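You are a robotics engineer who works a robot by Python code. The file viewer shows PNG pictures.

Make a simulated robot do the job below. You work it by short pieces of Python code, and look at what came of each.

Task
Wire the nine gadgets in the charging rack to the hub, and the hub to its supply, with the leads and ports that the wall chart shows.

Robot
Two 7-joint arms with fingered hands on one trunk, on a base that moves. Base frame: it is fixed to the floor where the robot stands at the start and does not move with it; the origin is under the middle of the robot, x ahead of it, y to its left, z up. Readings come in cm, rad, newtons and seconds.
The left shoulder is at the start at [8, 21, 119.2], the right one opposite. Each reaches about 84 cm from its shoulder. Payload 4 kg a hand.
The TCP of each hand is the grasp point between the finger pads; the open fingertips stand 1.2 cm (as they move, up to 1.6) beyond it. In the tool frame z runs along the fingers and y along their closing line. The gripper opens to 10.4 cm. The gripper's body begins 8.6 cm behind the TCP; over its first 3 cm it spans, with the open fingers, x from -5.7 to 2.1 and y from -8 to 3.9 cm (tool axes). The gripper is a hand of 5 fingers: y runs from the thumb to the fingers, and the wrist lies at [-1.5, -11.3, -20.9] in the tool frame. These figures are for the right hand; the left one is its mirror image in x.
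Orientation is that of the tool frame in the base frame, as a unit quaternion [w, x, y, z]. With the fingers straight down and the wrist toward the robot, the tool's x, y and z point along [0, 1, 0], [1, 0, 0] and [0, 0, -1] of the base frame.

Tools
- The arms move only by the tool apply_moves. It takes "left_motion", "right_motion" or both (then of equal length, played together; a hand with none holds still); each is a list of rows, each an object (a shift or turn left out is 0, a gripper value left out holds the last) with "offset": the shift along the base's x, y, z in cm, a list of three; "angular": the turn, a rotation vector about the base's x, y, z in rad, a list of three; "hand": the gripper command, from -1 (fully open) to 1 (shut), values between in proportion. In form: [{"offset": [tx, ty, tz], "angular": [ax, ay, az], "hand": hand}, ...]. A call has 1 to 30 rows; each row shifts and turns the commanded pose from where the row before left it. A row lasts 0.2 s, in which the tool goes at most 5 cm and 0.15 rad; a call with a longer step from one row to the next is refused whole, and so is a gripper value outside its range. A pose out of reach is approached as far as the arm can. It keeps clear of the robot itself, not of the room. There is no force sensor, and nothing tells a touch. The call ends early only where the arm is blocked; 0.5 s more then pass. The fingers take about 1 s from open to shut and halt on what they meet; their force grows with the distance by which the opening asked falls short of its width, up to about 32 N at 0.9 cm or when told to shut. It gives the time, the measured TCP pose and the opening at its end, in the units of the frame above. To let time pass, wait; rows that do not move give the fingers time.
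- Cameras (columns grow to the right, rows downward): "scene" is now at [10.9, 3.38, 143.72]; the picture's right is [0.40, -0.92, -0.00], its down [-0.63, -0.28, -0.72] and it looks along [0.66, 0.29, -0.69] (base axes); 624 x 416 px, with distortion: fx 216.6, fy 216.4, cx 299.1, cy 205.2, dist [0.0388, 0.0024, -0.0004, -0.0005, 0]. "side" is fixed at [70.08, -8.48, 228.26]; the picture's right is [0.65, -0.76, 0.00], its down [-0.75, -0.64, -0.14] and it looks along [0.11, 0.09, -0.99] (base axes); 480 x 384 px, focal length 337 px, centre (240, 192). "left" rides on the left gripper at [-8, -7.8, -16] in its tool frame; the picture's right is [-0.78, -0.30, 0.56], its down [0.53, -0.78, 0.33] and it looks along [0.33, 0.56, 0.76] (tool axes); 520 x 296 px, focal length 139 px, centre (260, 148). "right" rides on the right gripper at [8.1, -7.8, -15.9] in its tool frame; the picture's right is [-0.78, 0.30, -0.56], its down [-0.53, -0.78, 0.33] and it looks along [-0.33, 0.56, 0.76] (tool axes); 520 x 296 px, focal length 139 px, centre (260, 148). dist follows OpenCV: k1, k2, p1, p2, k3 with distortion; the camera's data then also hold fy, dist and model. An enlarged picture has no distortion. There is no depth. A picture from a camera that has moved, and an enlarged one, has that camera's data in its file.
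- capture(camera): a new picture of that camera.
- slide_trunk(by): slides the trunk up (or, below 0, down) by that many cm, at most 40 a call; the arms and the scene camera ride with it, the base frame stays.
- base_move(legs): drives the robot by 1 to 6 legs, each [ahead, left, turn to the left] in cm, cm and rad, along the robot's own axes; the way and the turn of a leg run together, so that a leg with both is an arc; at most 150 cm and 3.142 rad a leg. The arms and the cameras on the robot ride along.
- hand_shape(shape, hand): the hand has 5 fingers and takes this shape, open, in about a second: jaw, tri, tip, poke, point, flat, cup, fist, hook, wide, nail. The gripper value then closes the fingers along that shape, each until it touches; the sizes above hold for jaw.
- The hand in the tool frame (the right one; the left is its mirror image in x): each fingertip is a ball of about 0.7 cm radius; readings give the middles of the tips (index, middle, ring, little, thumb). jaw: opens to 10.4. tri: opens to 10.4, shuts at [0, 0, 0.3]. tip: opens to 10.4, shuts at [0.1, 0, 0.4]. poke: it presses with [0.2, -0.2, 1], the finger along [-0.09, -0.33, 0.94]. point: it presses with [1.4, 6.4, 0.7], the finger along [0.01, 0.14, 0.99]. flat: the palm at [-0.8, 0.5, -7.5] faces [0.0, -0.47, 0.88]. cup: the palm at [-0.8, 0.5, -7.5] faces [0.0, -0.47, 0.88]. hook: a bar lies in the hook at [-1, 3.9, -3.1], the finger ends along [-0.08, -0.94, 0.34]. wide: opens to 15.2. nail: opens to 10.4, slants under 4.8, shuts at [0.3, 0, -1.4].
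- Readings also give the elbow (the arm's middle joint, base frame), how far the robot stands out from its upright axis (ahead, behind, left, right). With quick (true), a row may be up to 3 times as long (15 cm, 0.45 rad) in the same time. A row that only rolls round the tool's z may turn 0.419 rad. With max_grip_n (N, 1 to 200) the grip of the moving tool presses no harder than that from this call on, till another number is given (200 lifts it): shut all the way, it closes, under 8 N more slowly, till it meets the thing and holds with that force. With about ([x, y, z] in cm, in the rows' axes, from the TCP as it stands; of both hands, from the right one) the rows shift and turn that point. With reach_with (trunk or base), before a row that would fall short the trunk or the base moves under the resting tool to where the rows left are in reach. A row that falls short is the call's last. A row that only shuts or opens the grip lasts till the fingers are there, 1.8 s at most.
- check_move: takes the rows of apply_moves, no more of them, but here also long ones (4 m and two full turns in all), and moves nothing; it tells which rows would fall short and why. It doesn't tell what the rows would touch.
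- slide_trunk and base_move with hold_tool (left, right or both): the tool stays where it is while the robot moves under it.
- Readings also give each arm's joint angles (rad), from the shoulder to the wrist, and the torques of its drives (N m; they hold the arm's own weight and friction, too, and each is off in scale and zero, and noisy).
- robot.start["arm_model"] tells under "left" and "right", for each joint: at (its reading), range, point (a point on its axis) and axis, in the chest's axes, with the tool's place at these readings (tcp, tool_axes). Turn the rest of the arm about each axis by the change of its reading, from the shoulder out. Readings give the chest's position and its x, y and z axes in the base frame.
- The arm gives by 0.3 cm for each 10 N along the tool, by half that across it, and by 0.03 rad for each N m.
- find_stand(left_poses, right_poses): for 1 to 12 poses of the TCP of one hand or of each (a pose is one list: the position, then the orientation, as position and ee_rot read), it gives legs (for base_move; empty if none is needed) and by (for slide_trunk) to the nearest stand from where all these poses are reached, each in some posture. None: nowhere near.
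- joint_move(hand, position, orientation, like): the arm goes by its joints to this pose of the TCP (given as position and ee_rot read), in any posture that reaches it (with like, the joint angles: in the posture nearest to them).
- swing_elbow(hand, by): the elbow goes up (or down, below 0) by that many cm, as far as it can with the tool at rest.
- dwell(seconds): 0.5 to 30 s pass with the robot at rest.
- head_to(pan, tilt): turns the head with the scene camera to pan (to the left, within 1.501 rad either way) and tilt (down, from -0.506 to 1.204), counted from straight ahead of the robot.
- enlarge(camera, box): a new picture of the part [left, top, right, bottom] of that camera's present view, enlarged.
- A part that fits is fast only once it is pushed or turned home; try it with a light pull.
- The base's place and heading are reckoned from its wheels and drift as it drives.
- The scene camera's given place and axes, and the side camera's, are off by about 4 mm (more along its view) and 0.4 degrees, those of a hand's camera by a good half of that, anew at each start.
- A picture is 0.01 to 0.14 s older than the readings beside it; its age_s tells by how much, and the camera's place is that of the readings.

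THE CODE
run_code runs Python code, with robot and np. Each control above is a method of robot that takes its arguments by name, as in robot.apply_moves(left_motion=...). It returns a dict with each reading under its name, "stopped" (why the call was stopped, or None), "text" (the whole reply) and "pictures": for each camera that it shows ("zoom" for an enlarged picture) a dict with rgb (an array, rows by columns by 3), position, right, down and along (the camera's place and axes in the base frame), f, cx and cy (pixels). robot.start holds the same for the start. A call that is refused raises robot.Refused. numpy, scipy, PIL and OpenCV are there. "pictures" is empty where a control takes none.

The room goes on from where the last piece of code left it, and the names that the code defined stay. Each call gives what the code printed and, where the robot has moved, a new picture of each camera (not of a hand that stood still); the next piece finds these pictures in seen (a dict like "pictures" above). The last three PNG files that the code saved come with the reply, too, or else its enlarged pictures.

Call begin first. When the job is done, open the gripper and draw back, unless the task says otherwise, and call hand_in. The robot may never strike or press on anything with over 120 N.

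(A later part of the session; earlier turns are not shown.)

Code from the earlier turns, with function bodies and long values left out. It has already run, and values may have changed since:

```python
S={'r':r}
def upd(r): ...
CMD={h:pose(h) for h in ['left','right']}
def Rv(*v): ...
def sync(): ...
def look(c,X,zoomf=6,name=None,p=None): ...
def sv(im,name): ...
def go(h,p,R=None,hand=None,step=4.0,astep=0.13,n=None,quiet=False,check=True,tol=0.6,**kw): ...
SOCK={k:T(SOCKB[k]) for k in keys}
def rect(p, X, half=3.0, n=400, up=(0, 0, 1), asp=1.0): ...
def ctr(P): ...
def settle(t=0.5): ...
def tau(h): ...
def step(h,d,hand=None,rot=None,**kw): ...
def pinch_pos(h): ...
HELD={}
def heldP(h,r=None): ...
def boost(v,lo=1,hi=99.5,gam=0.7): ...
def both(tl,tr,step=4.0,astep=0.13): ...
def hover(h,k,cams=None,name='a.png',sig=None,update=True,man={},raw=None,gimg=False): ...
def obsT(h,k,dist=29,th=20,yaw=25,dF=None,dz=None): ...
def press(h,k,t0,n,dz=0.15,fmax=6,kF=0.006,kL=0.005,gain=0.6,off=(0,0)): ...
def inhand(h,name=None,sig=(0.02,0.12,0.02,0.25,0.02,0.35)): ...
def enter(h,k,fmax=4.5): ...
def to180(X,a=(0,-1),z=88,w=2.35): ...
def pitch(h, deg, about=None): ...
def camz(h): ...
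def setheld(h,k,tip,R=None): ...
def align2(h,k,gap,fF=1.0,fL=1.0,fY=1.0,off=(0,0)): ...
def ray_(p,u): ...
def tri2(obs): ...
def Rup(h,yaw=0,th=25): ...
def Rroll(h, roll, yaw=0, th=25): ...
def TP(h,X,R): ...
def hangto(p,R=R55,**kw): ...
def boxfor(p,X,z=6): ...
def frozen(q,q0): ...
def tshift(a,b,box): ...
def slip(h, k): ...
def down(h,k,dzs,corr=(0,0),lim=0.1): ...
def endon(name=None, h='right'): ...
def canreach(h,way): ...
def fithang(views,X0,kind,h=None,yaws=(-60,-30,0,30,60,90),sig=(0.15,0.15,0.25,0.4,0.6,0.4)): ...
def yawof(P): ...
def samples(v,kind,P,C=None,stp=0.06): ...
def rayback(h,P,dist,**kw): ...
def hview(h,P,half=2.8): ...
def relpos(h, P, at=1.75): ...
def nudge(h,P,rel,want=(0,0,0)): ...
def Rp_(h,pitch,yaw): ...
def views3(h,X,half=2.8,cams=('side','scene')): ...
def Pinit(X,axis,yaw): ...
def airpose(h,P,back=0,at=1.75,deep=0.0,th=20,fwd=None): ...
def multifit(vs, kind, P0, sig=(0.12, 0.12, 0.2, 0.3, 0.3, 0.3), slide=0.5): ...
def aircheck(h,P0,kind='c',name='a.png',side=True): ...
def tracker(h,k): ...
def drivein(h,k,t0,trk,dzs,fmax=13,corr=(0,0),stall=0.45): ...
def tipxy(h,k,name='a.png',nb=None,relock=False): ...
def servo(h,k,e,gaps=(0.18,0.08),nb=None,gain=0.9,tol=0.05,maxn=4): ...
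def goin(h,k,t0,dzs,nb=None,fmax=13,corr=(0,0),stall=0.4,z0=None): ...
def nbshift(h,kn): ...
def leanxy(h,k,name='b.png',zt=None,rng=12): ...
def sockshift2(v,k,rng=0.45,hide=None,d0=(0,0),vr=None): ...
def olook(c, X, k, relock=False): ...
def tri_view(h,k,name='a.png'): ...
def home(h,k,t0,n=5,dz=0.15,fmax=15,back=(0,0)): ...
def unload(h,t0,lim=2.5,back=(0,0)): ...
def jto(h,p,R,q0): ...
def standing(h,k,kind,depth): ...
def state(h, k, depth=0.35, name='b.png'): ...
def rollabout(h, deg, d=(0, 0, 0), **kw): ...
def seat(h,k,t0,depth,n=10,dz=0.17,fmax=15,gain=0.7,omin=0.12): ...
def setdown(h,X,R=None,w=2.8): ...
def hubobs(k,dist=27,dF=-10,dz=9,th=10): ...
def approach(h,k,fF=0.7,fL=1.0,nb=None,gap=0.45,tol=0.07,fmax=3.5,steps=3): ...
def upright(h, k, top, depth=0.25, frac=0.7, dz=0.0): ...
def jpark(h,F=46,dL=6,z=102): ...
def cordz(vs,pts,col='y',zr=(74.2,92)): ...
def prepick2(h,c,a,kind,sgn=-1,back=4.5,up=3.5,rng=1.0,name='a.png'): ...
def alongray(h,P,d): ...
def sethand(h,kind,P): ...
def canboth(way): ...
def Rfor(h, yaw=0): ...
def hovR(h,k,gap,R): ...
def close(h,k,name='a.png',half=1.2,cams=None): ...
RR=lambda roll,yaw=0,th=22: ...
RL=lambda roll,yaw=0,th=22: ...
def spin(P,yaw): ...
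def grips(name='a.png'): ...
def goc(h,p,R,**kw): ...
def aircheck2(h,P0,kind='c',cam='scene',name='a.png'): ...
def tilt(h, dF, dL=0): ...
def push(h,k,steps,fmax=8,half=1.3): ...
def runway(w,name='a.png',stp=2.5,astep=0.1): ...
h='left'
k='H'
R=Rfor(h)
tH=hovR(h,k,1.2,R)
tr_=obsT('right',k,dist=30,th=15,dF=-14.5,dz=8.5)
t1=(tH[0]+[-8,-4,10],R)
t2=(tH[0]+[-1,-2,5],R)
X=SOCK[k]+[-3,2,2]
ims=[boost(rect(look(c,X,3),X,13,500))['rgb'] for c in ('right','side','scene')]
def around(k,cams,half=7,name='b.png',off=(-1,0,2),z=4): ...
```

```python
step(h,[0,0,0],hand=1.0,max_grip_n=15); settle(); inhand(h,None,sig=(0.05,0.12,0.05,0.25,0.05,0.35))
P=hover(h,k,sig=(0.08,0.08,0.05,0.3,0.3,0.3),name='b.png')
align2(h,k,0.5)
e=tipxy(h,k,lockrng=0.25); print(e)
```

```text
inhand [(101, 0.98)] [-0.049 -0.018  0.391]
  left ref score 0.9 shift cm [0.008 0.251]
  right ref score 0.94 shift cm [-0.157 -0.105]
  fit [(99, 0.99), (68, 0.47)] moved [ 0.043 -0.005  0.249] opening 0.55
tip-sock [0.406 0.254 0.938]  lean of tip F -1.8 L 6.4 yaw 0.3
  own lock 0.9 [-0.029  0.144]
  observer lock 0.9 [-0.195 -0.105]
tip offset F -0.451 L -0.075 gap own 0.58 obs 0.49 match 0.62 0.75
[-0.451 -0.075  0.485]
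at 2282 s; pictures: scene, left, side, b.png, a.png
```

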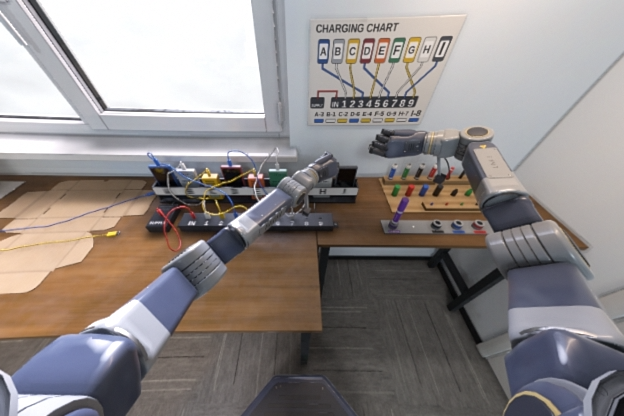

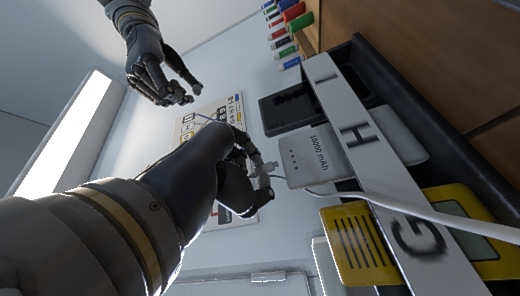

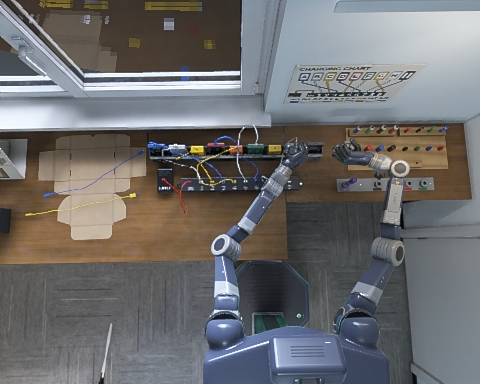

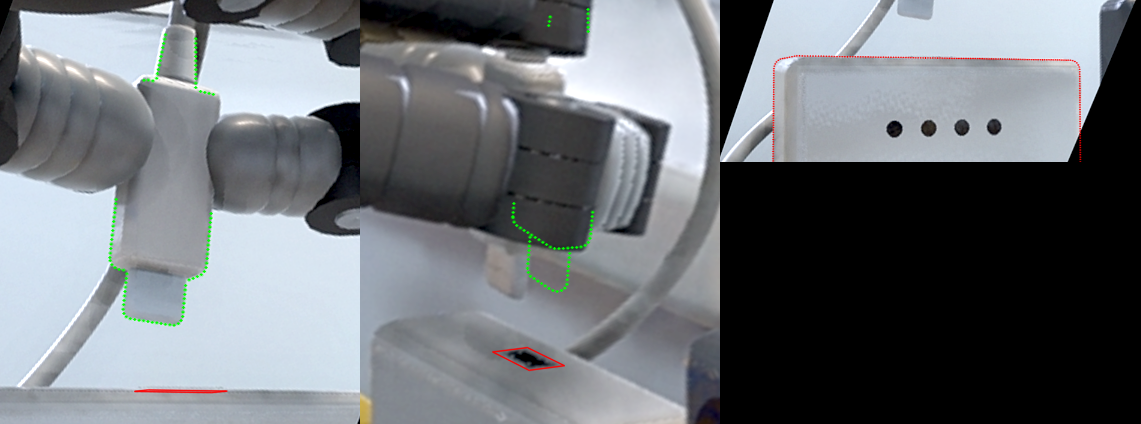

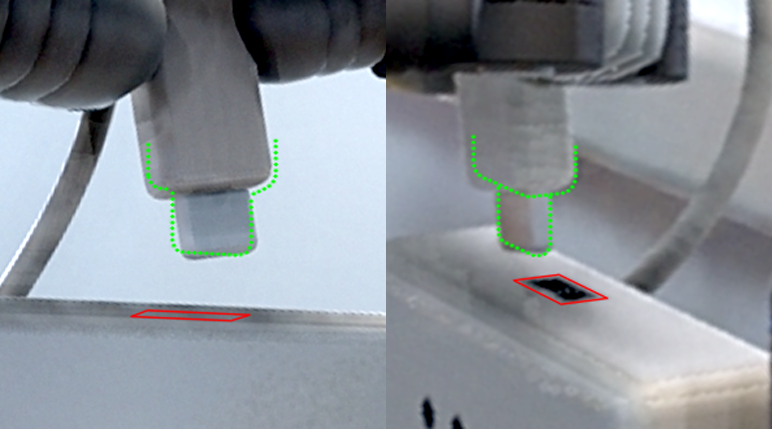

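```python
step(h,[0.3,0,0.6],n=2); settle(); print(S['r']['left_opening'],S['r']['left_fingertips'])
inhand(h,'b.png',sig=(0.05,0.15,0.05,0.25,0.05,0.35)); inhand(h,'b.png',sig=(0.05,0.15,0.05,0.25,0.05,0.35)); print(HELD[h]['P'][1][:,2],relpos(h,heldP(h)))
P=hover(h,k,sig=(0.15,0.15,0.05,0.3,0.3,0.3),name='a.png')
X=pinch_pos(h); sv(boost(rect(look('side',X,6),X,2.8,420))['rgb'],'c.png')
```

```text
0.55 [[-0.4, 0.81, -1.43], [0.77, -0.28, -5.89], [2.52, -0.42, -6.49], [3.65, -0.51, -7.01], [-0.56, -1.31, -1.5]]
inhand [(100, 1.0)] [-0.05   0.03  -0.147]
inhand [(102, 1.0)] [-0.002  0.006  0.001]
[-0.969  0.06   0.24 ] [-0.135 -0.013  0.242]
  left ref score 0.79 shift cm [0.019 0.067]
  right ref score 0.95 shift cm [-0.176 -0.092]
  fit [(102, 0.99), (68, 0.79)] moved [-0.035  0.025  0.049] opening 0.55
tip-sock [-0.213 -0.427  1.176]  lean of tip F 2.7 L -14.6 yaw 5.0
at 2283 s; pictures: scene, left, side, b.png, a.png, c.png
```

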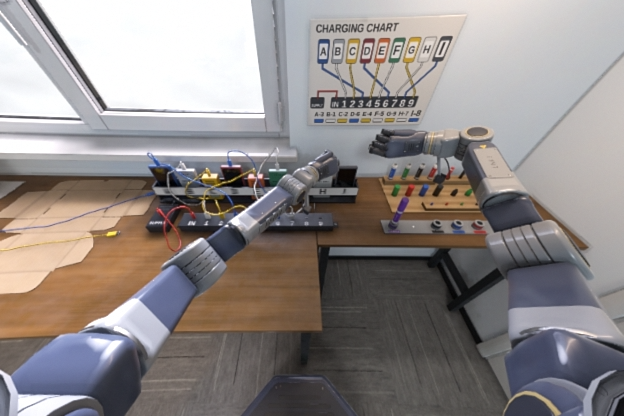

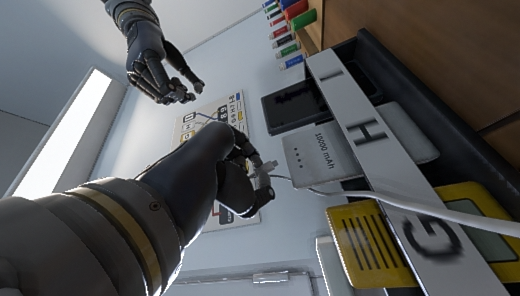

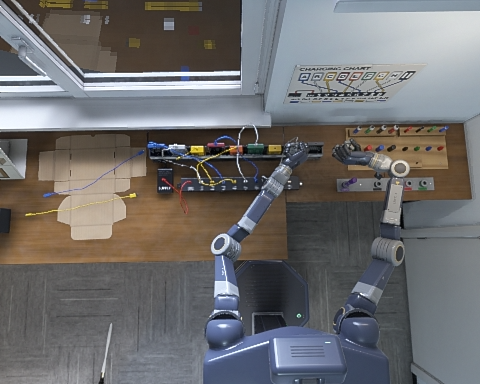

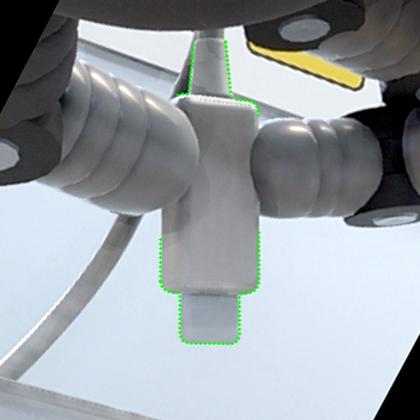

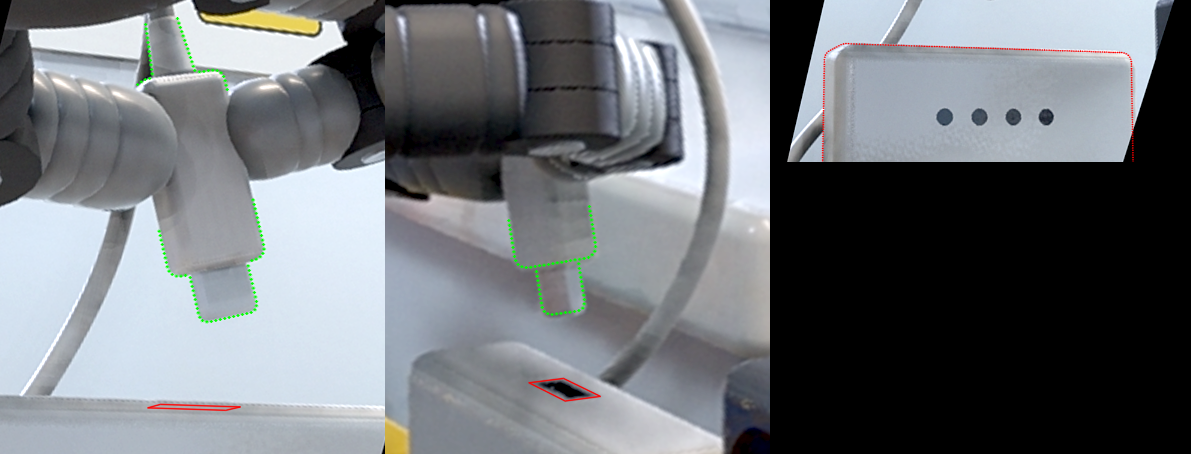

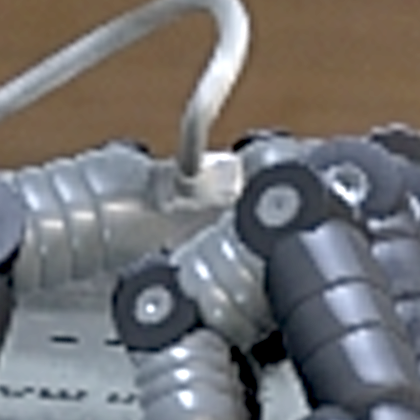

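```python
align2(h,k,1.0); upd(robot.dwell(seconds=1)); print(S['r']['left_opening'],S['r']['left_fingertips'][0],S['r']['left_fingertips'][4])
inhand(h,None,sig=(0.05,0.15,0.05,0.25,0.05,0.35)); print(HELD[h]['P'][1][:,2])
P=hover(h,k,sig=(0.1,0.1,0.05,0.3,0.3,0.3),name='a.png')
```

```text
0.59 [-0.4, 0.81, -1.43] [-0.27, -1.28, -1.67]
inhand [(98, 1.0)] [ 0.102 -0.01   0.098]
[-0.974 -0.042  0.222]
  left ref score 0.93 shift cm [0.064 0.176]
  right ref score 0.95 shift cm [-0.161 -0.097]
  fit [(95, 1.0), (42, 0.45)] moved [0.114 0.015 0.178] opening 0.59
tip-sock [-0.012  0.196  1.057]  lean of tip F -3.8 L 7.0 yaw 3.8
at 2287 s; pictures: scene, left, side, a.png
```

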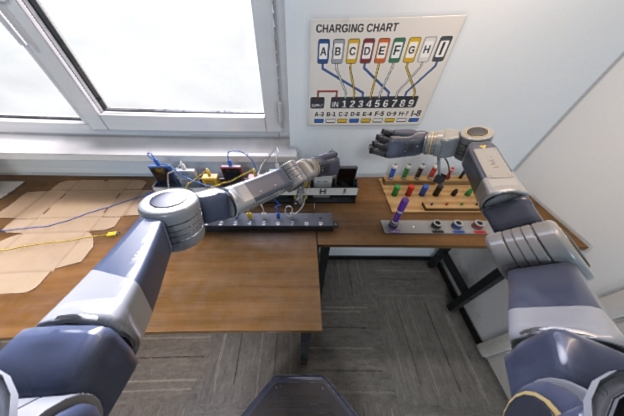

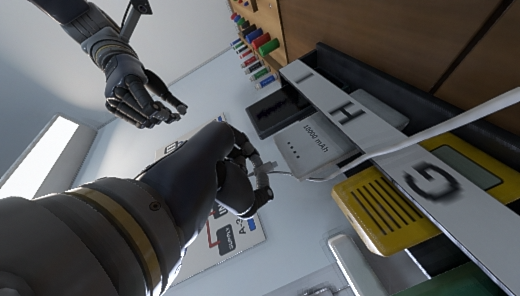

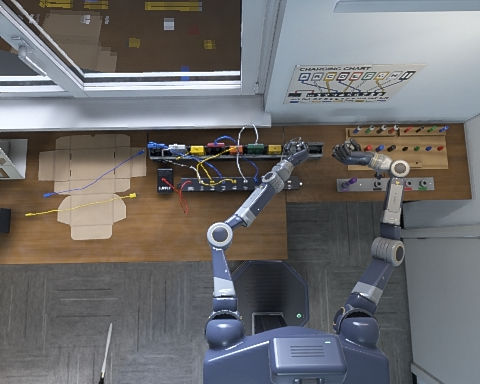

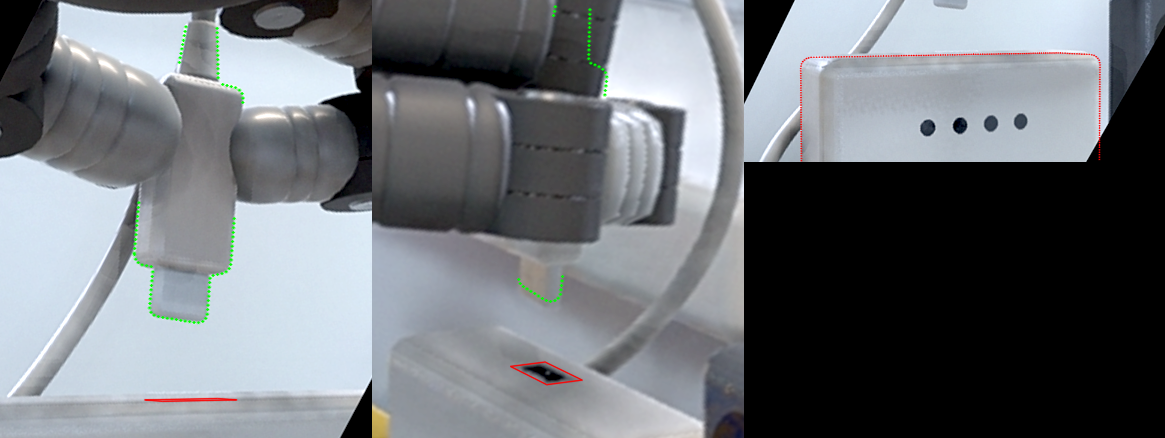

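```python
for i in range(8):
    upd(robot.dwell(seconds=0.5)); f=S['r']['left_fingertips']; print(S['r']['left_opening'],f[0],f[4])
inhand(h,'b.png',sig=(0.05,0.15,0.05,0.25,0.05,0.35)); print(HELD[h]['P'][1][:,2],relpos(h,heldP(h)))
```

```text
0.59 [-0.4, 0.81, -1.43] [-0.27, -1.28, -1.67]
0.59 [-0.4, 0.81, -1.43] [-0.27, -1.28, -1.67]
0.59 [-0.4, 0.81, -1.43] [-0.27, -1.28, -1.67]
0.54 [-0.64, 0.76, -1.3] [-0.12, -1.19, -1.64]
0.49 [-0.4, 0.76, -1.29] [-0.16, -1.38, -1.51]
0.49 [-0.4, 0.76, -1.29] [-0.16, -1.38, -1.51]
0.49 [-0.4, 0.76, -1.29] [-0.16, -1.38, -1.51]
0.49 [-0.4, 0.76, -1.29] [-0.16, -1.38, -1.51]
inhand [(97, 0.98)] [0.053 0.009 0.139]
[-0.972 -0.129  0.195] [0.031 0.176 0.27 ]
at 2291 s; pictures: scene, side, b.png
```

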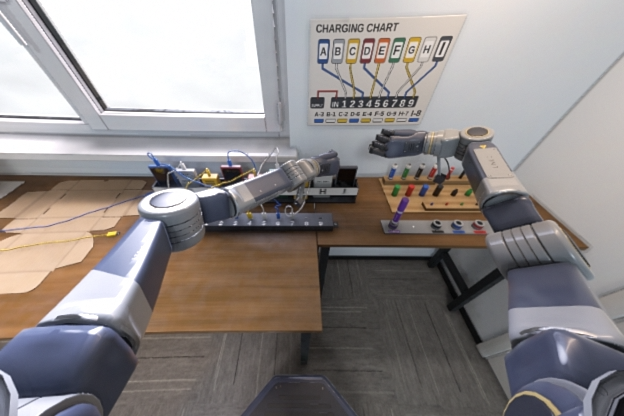

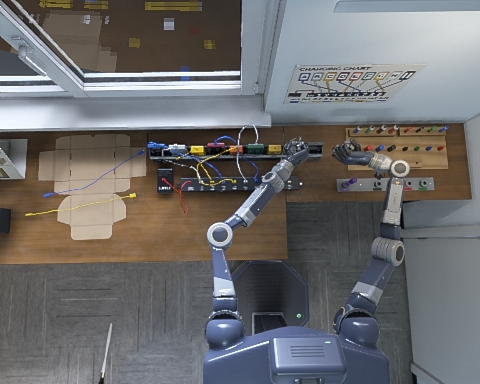

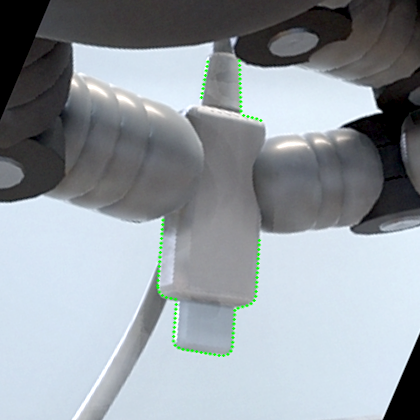

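```python
def series(h,n=4,dt=0.5):
    ims=[]; P0=heldP(h)
    for i in range(n):
        upd(robot.dwell(seconds=dt)); inhand(h,None,sig=(0.03,0.15,0.03,0.25,0.03,0.35)); print('   axis',HELD[h]['P'][1][:,2].round(3),S['r'][h+'_opening'])
        ims.append(boost(rect(look(h,ctr(P0),6),ctr(P0),2.4,300,up=-P0[1][:,2]))['rgb'])
    return np.hstack(ims)
a1=series(h)
step(h,[0,0,0],hand=1.0,max_grip_n=10); settle()
a2=series(h); sv(np.vstack([a1,a2]),'a.png')
```

```text
inhand [(97, 1.0)] [ 0.014 -0.005  0.007]
   axis [-0.973 -0.133  0.186] 0.49
inhand [(97, 1.0)] [-0.017  0.002 -0.004]
   axis [-0.974 -0.132  0.185] 0.49
inhand [(98, 1.0)] [-0.003  0.008 -0.011]
   axis [-0.973 -0.13   0.188] 0.49
inhand [(95, 1.0)] [-0.089  0.001  0.059]
   axis [-0.979 -0.077  0.189] 0.49
inhand [(98, 1.0)] [0.001 0.002 0.066]
   axis [-0.98  -0.057  0.188] 0.53
inhand [(97, 1.0)] [ 0.015 -0.009  0.001]
   axis [-0.982 -0.066  0.176] 0.53
inhand [(98, 1.0)] [ 0.001 -0.005  0.013]
   axis [-0.983 -0.068  0.169] 0.53
inhand [(98, 1.0)] [-0.    -0.001 -0.003]
   axis [-0.984 -0.069  0.166] 0.53
at 2296 s; pictures: scene, side, a.png
```

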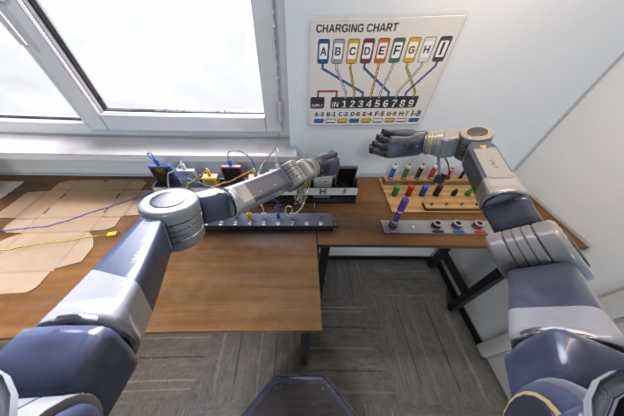

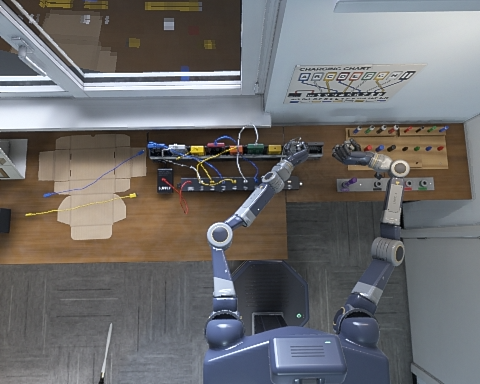

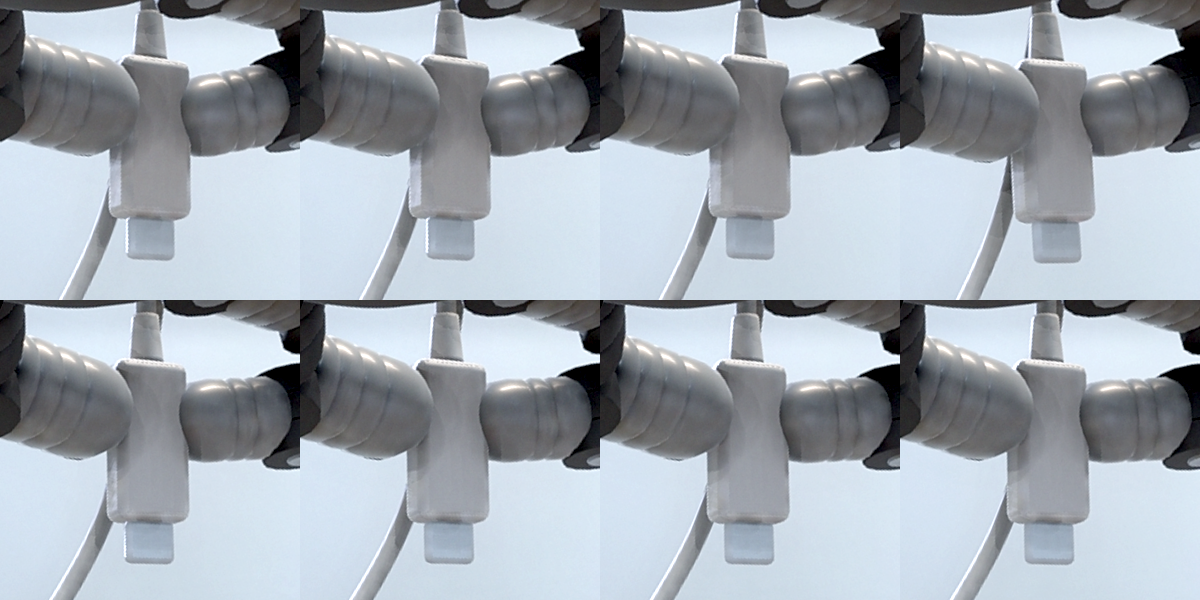

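```python
go('right',*obsT('right',k,dist=29,th=15,dF=-14.5,dz=6.3),quiet=True,step=1.5); settle()
inhand(h,None,sig=(0.05,0.15,0.05,0.25,0.05,0.35))
P=hover(h,k,sig=(0.1,0.1,0.05,0.3,0.3,0.3),name='b.png')
align2(h,k,0.9,fF=0.7); inhand(h,None,sig=(0.03,0.1,0.03,0.25,0.03,0.35))
P=hover(h,k,sig=(0.1,0.1,0.05,0.3,0.3,0.3),name='a.png')
```

```text
inhand [(99, 1.0)] [-0.103  0.015 -0.051]
  left ref score 0.92 shift cm [0.077 0.181]
  right ref score 0.64 shift cm [-0.243 -0.168]
  fit [(97, 1.0), (79, 0.37)] moved [ 0.384 -0.107  0.194] opening 0.54
tip-sock [ 0.372 -0.032  1.008]  lean of tip F -4.6 L 4.5 yaw 1.6
inhand [(98, 0.98)] [-0.02   0.023  0.021]
  left ref score 0.89 shift cm [-0.045 -0.011]
  right ref score 0.61 shift cm [0.162 0.014]
  fit [(96, 0.97), (82, 0.71)] moved [-0.58   0.285 -0.085] opening 0.6
tip-sock [-0.419  0.354  0.842]  lean of tip F -3.0 L 3.7 yaw -0.7
at 2300 s; pictures: scene, right, left, side, b.png, a.png
```

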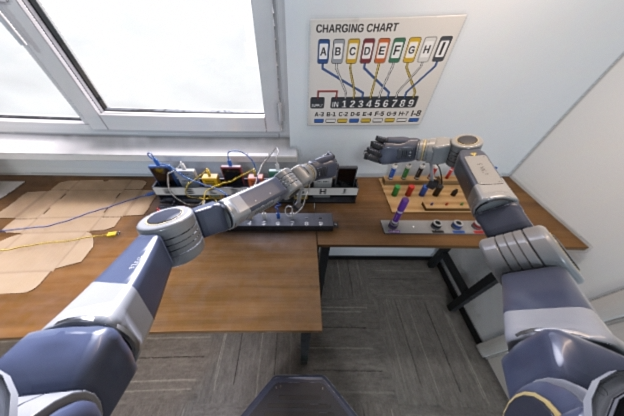

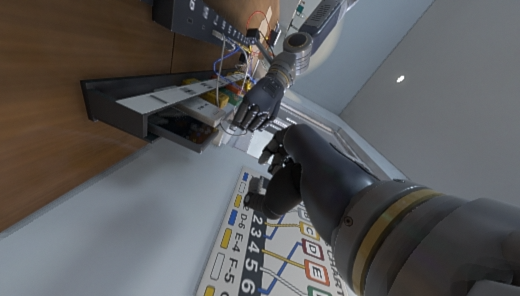

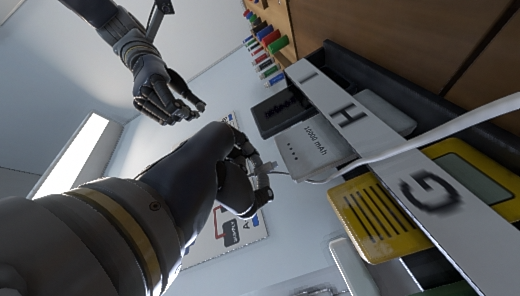

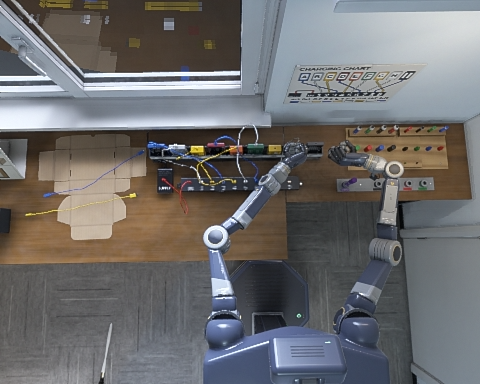

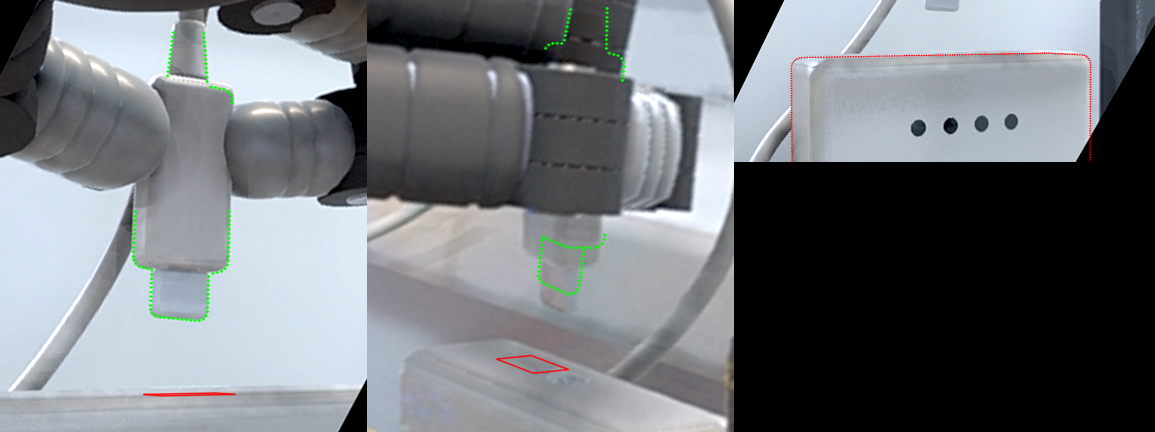

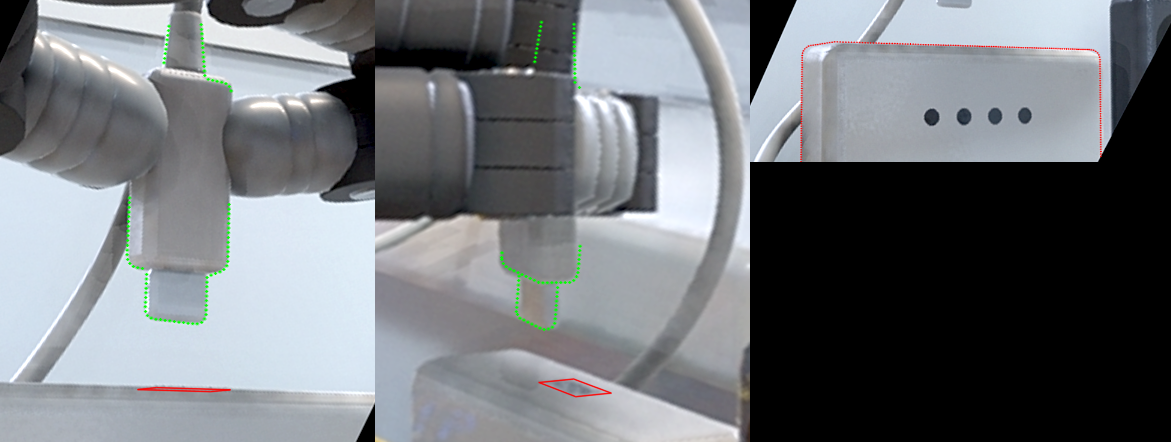

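```python
go('right',*obsT('right',k,dist=28,th=15,dF=-14.5,dz=8.3),quiet=True,step=1.5); settle()
align2(h,k,0.8,fF=0.5,fL=0.8); inhand(h,None,sig=(0.03,0.1,0.03,0.25,0.03,0.35))
P=hover(h,k,sig=(0.1,0.1,0.05,0.3,0.3,0.3),name='b.png')
e=tipxy(h,k,lockrng=0.25,relock=True); print(e)
```

```text
inhand [(99, 1.0)] [ 0.1    0.033 -0.114]
  left ref score 0.86 shift cm [-0.136 -0.061]
  right ref score 0.94 shift cm [-0.147 -0.082]
  fit [(95, 0.99), (69, 0.62)] moved [ 0.084 -0.201 -0.037] opening 0.6
tip-sock [ 0.088 -0.086  0.764]  lean of tip F 0.9 L -0.8 yaw 0.5
  own lock 0.86 [-0.136 -0.061]
  observer lock 0.95 [-0.161 -0.084]
tip offset F 0.106 L -0.092 gap own 0.77 obs 0.71 match 1.0 0.94
[ 0.106 -0.092  0.711]
at 2302 s; pictures: scene, right, left, side, b.png, a.png
```

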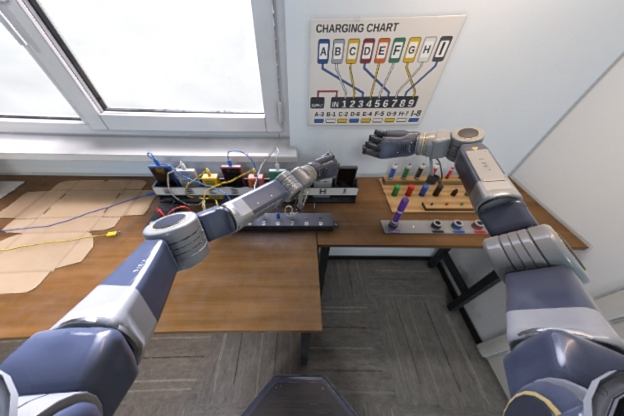

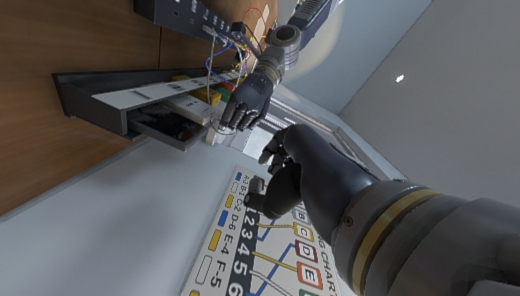

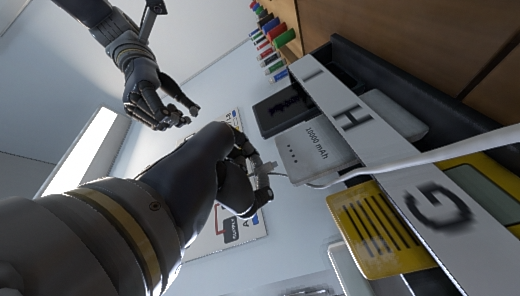

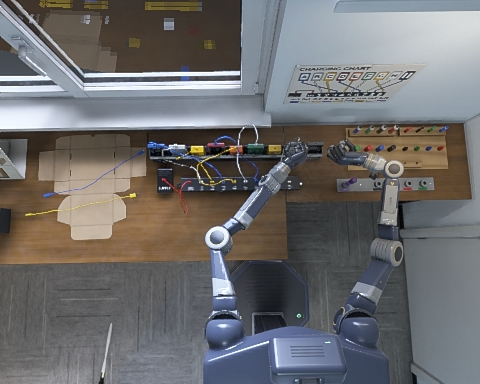

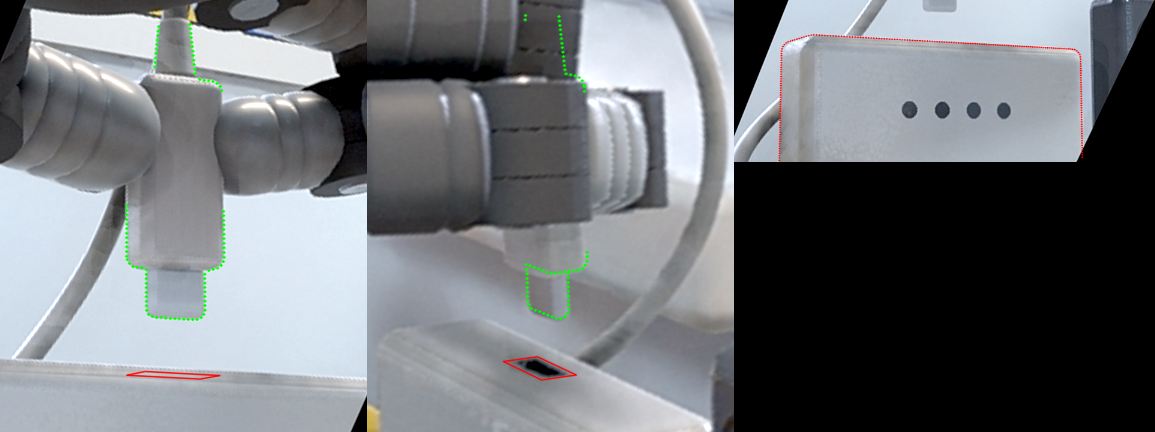

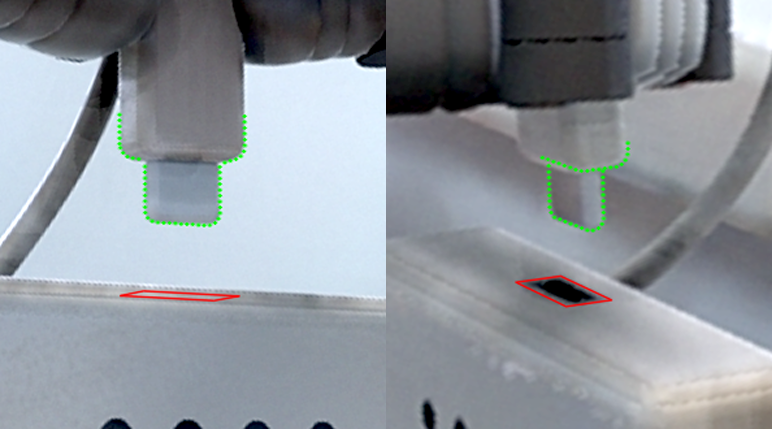

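```python
e=servo(h,k,e,gaps=(0.35,0.22,0.13),gain=0.7); print(e); close(h,k,name='b.png')
```

```text
own lock 0.82 [-0.147  0.232]
tip offset F -0.015 L -0.065 gap own 0.47 obs 0.39 match 1.0 0.96
  own lock 0.81 [-0.059  0.24 ]
tip offset F 0.062 L 0.139 gap own 0.46 obs 0.40 match 1.0 0.98
  own lock 0.88 [0.005 0.211]
tip offset F 0.081 L 0.183 gap own 0.18 obs 0.09 match 0.88 1.0
  own lock 0.89 [0.091 0.067]
tip offset F -0.037 L 0.055 gap own 0.19 obs 0.19 match 0.91 0.82
[-0.037  0.055  0.188]
at 2305 s; pictures: scene, left, side, a.png, b.png
```

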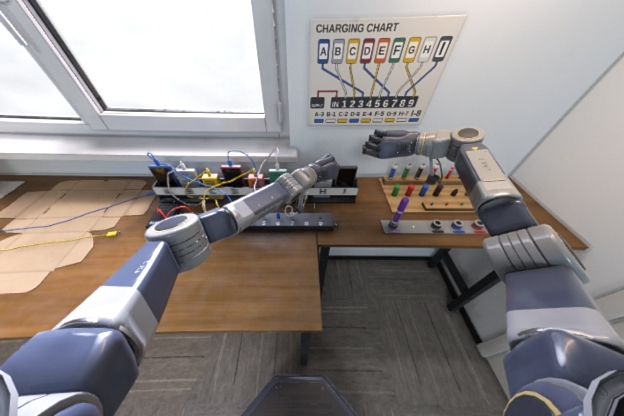

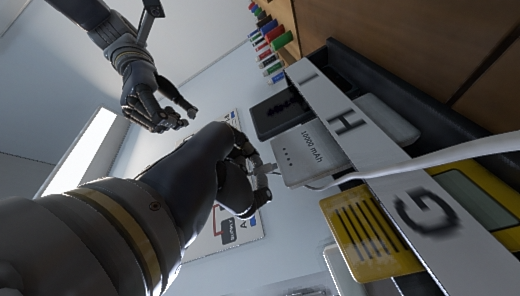

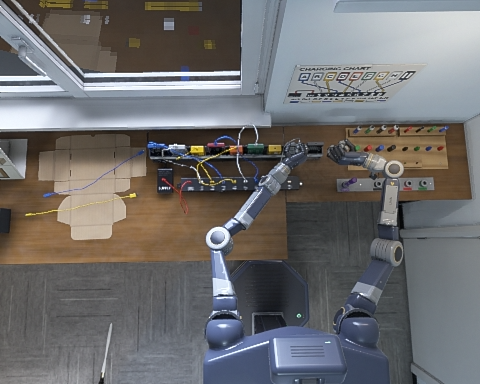

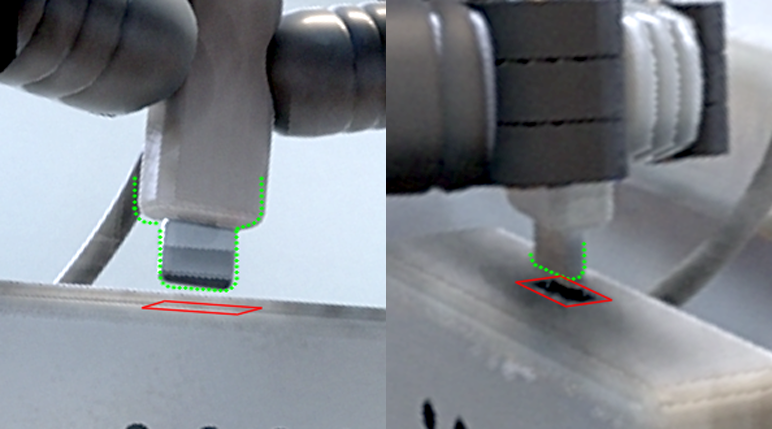

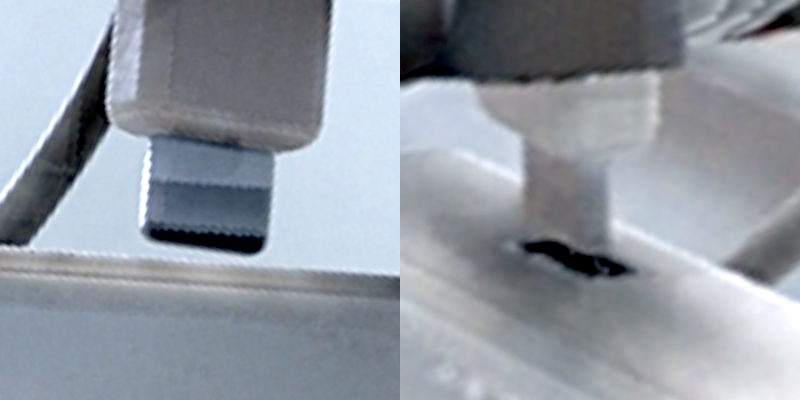

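```python
def rolltip(h,k,deg,pitch=0,d=(0,0,0),gap=0.15):
    p,R=CMD[h]; X=SOCK[k]+[0,0,gap]; dR=Rv(deg,pitch,0); go(h,X+np.array(d,float)+dR@(p-X),dR@R,quiet=True,check=False,tol=2.0,n=2); settle()
rolltip(h,k,-3.0,d=(0.02,-0.03,0.03))
inhand(h,None,sig=(0.03,0.1,0.03,0.25,0.03,0.35)); print(heldP(h)[1][:,2].round(3))
e=tipxy(h,k,lockrng=0.25); close(h,k,name='b.png')
```

```text
inhand [(100, 0.99)] [-0.056 -0.004  0.197]
[ 0.013  0.01  -1.   ]
  own lock 0.89 [-0.088  0.152]
tip offset F -0.019 L -0.068 gap own 0.21 obs 0.09 match 1.0 0.82
at 2306 s; pictures: scene, left, side, a.png, b.png
```

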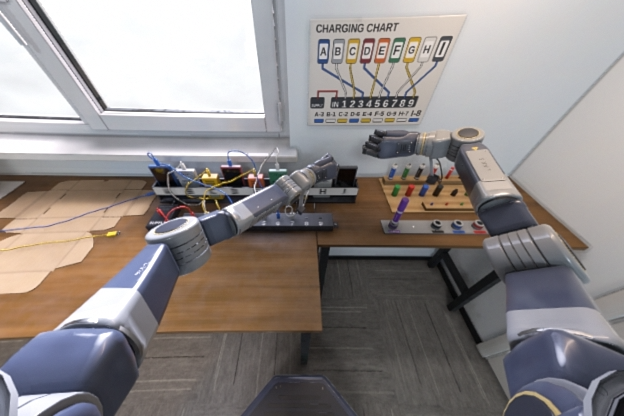

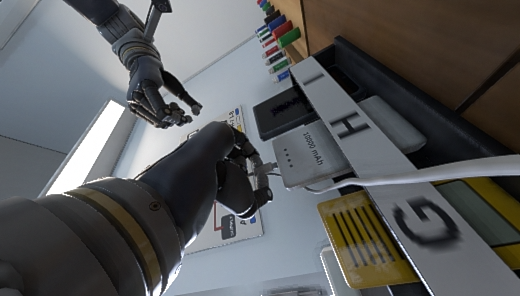

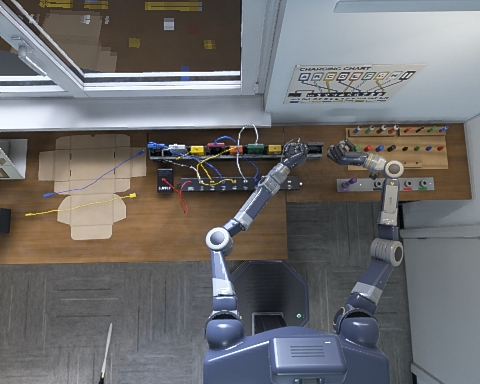

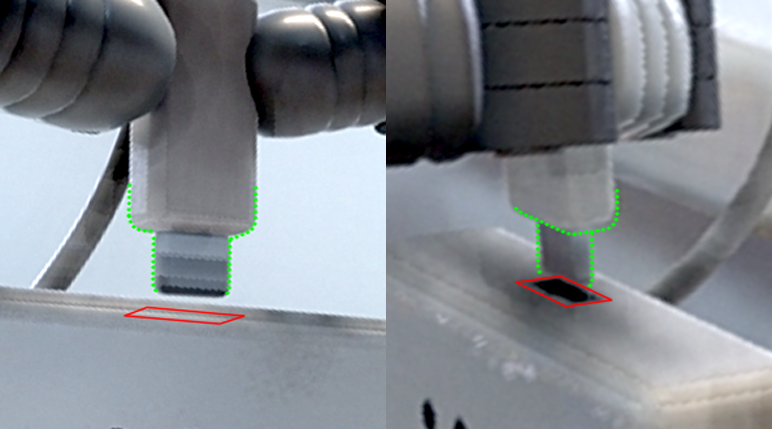

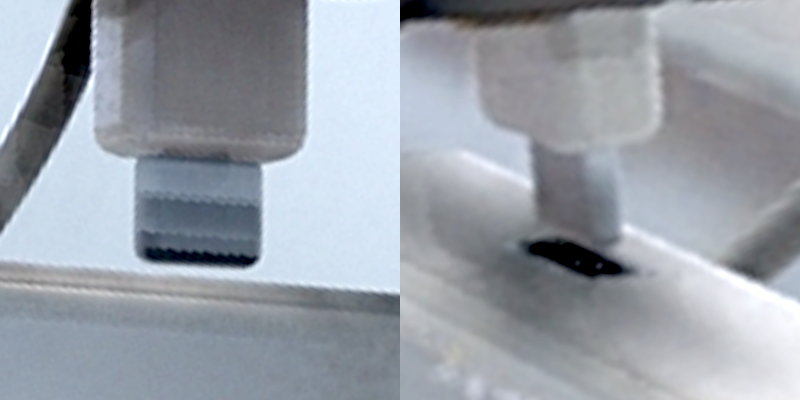

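```python
t0=tau(h); S['dep']=0.1
push(h,k,[[0.0,0.05,-0.16],[0,0,-0.15],[0,0,-0.15],[0,0,-0.15]],fmax=5)
```

```text
[ 1.5 -1.1  0.6] 0.61 (array([-1.8, -0.2]), -0.01) pinch [-0.34 -0.01  2.44]
[-0.1 -0.4  2.6] 0.61 (array([-0.4,  0.2]), 0.08) pinch [-0.3  -0.04  2.24]
[ 2.6 -1.9  2.9] 0.61 (array([-1.1,  0. ]), 0.13) pinch [-0.29 -0.02  2.12]
[-1.7  0.5  4.6] 0.62 (array([-2.1, -0.6]), 0.16) pinch [-0.34 -0.03  2.08]
at 2308 s; pictures: scene, left, side, a.png
```

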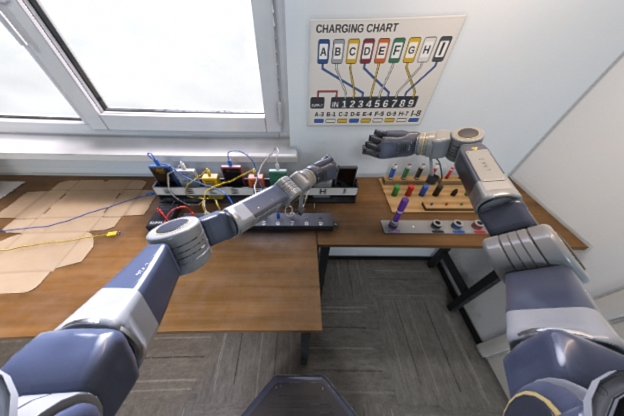

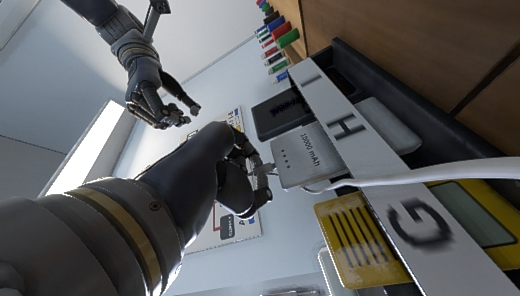

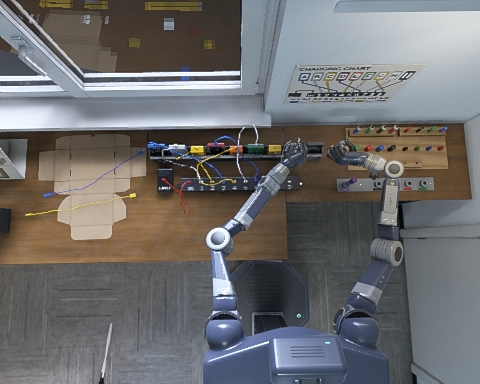

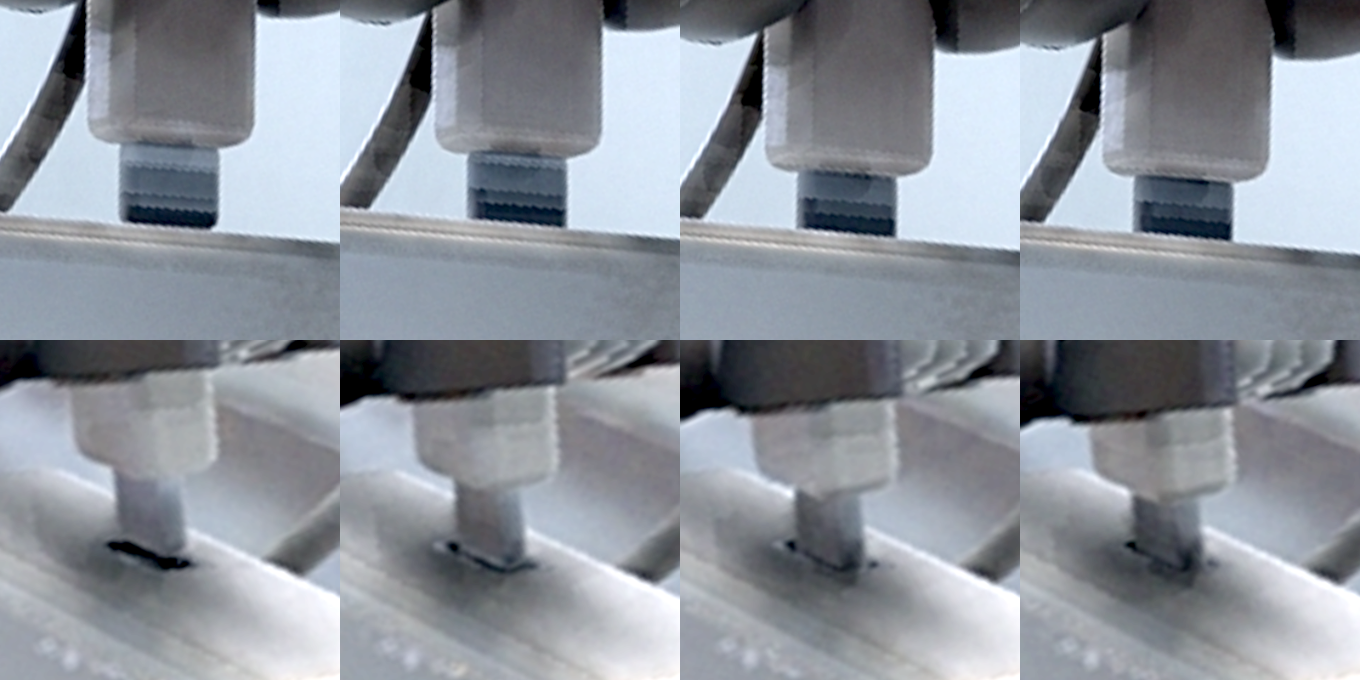

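```python
step(h,[0,0,0],hand=1.0,max_grip_n=18); settle()
push(h,k,[[0.03,0.0,-0.16],[0.02,0,-0.16],[0,0,-0.16],[0,0,-0.16]],fmax=13)
```

```text
[ 0.  -0.3  6.5] 0.6 (array([-1.4, -1.5]), 0.22) pinch [-0.45  0.02  2.11]
[-1.5  0.5  7.8] 0.6 (array([-1.5, -3.7]), 0.3) pinch [-0.44 -0.    2.06]
[ 1.  -1.1  8.2] 0.6 (array([-8.6, -0.2]), 0.44) pinch [-0.39 -0.19  2.01]
[ 1.2 -1.4  9.7] 0.59 (array([-7.8, -2.8]), 0.45) pinch [-0.46 -0.16  1.81]
at 2311 s; pictures: scene, left, side, a.png
```

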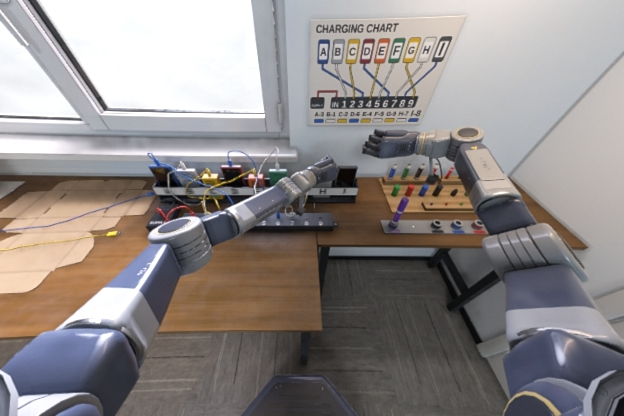

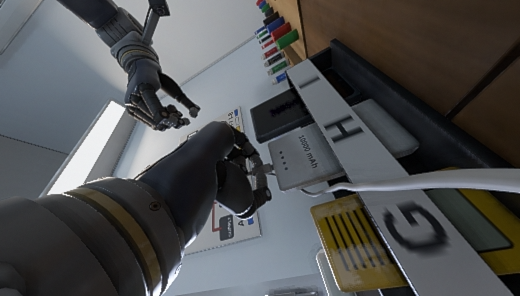

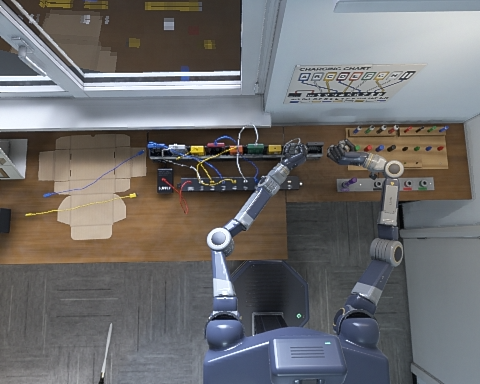

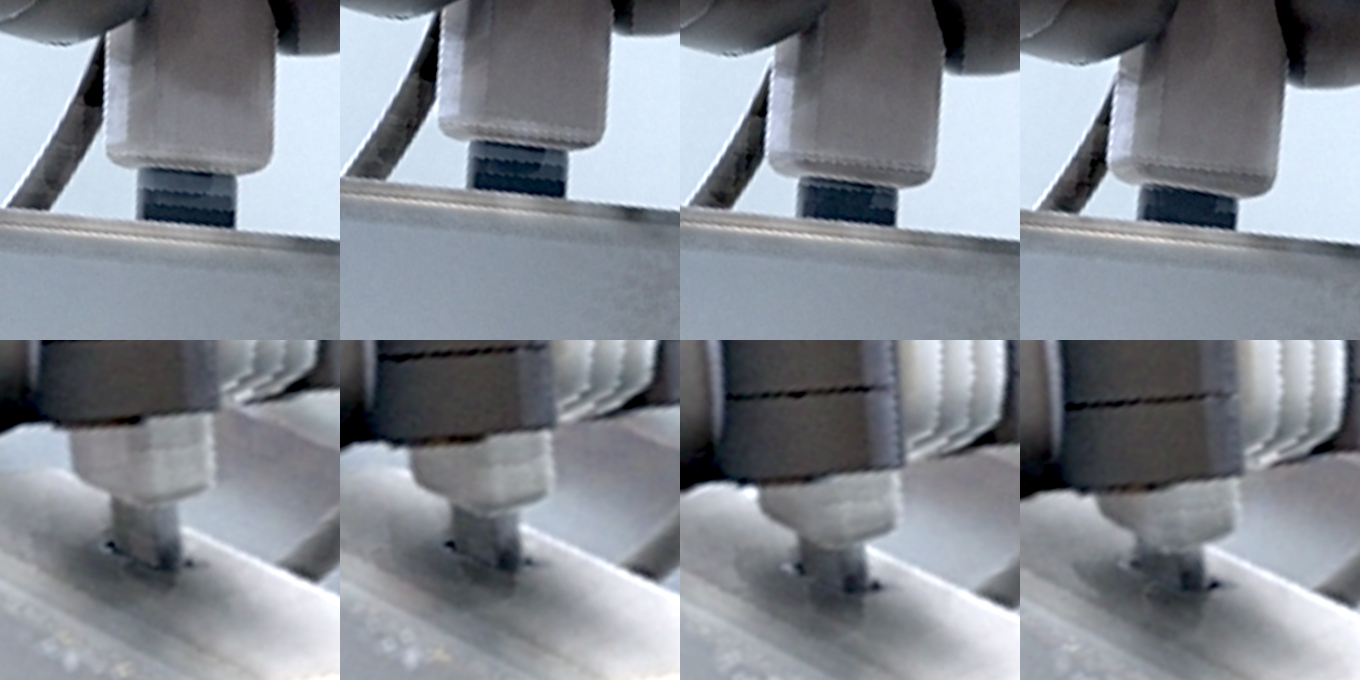

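```python
step(h,[0,0,0],hand=1.0,max_grip_n=21); settle()
push(h,k,[[0.04,0.1,-0.13],[0.02,0.05,-0.16],[0,0,-0.16],[0,0,-0.16]],fmax=14)
```

```text
[ 1.2 -2.  11.7] 0.6 (array([-8.7, -3.5]), 0.57) pinch [-0.43 -0.16  1.76]
[ 4.5 -4.  11.7] 0.57 (array([-4.7, -4.4]), 0.57) pinch [-0.43 -0.13  1.67]
[ 3.1 -2.6 11.6] 0.57 (array([ 0.8, -3.8]), 0.57) pinch [-0.39  0.05  1.45]
[ 3.4 -2.5 13.3] 0.57 (array([ 1.9, -3.8]), 0.57) pinch [-0.37  0.05  1.43]
at 2314 s; pictures: scene, left, side, a.png
```

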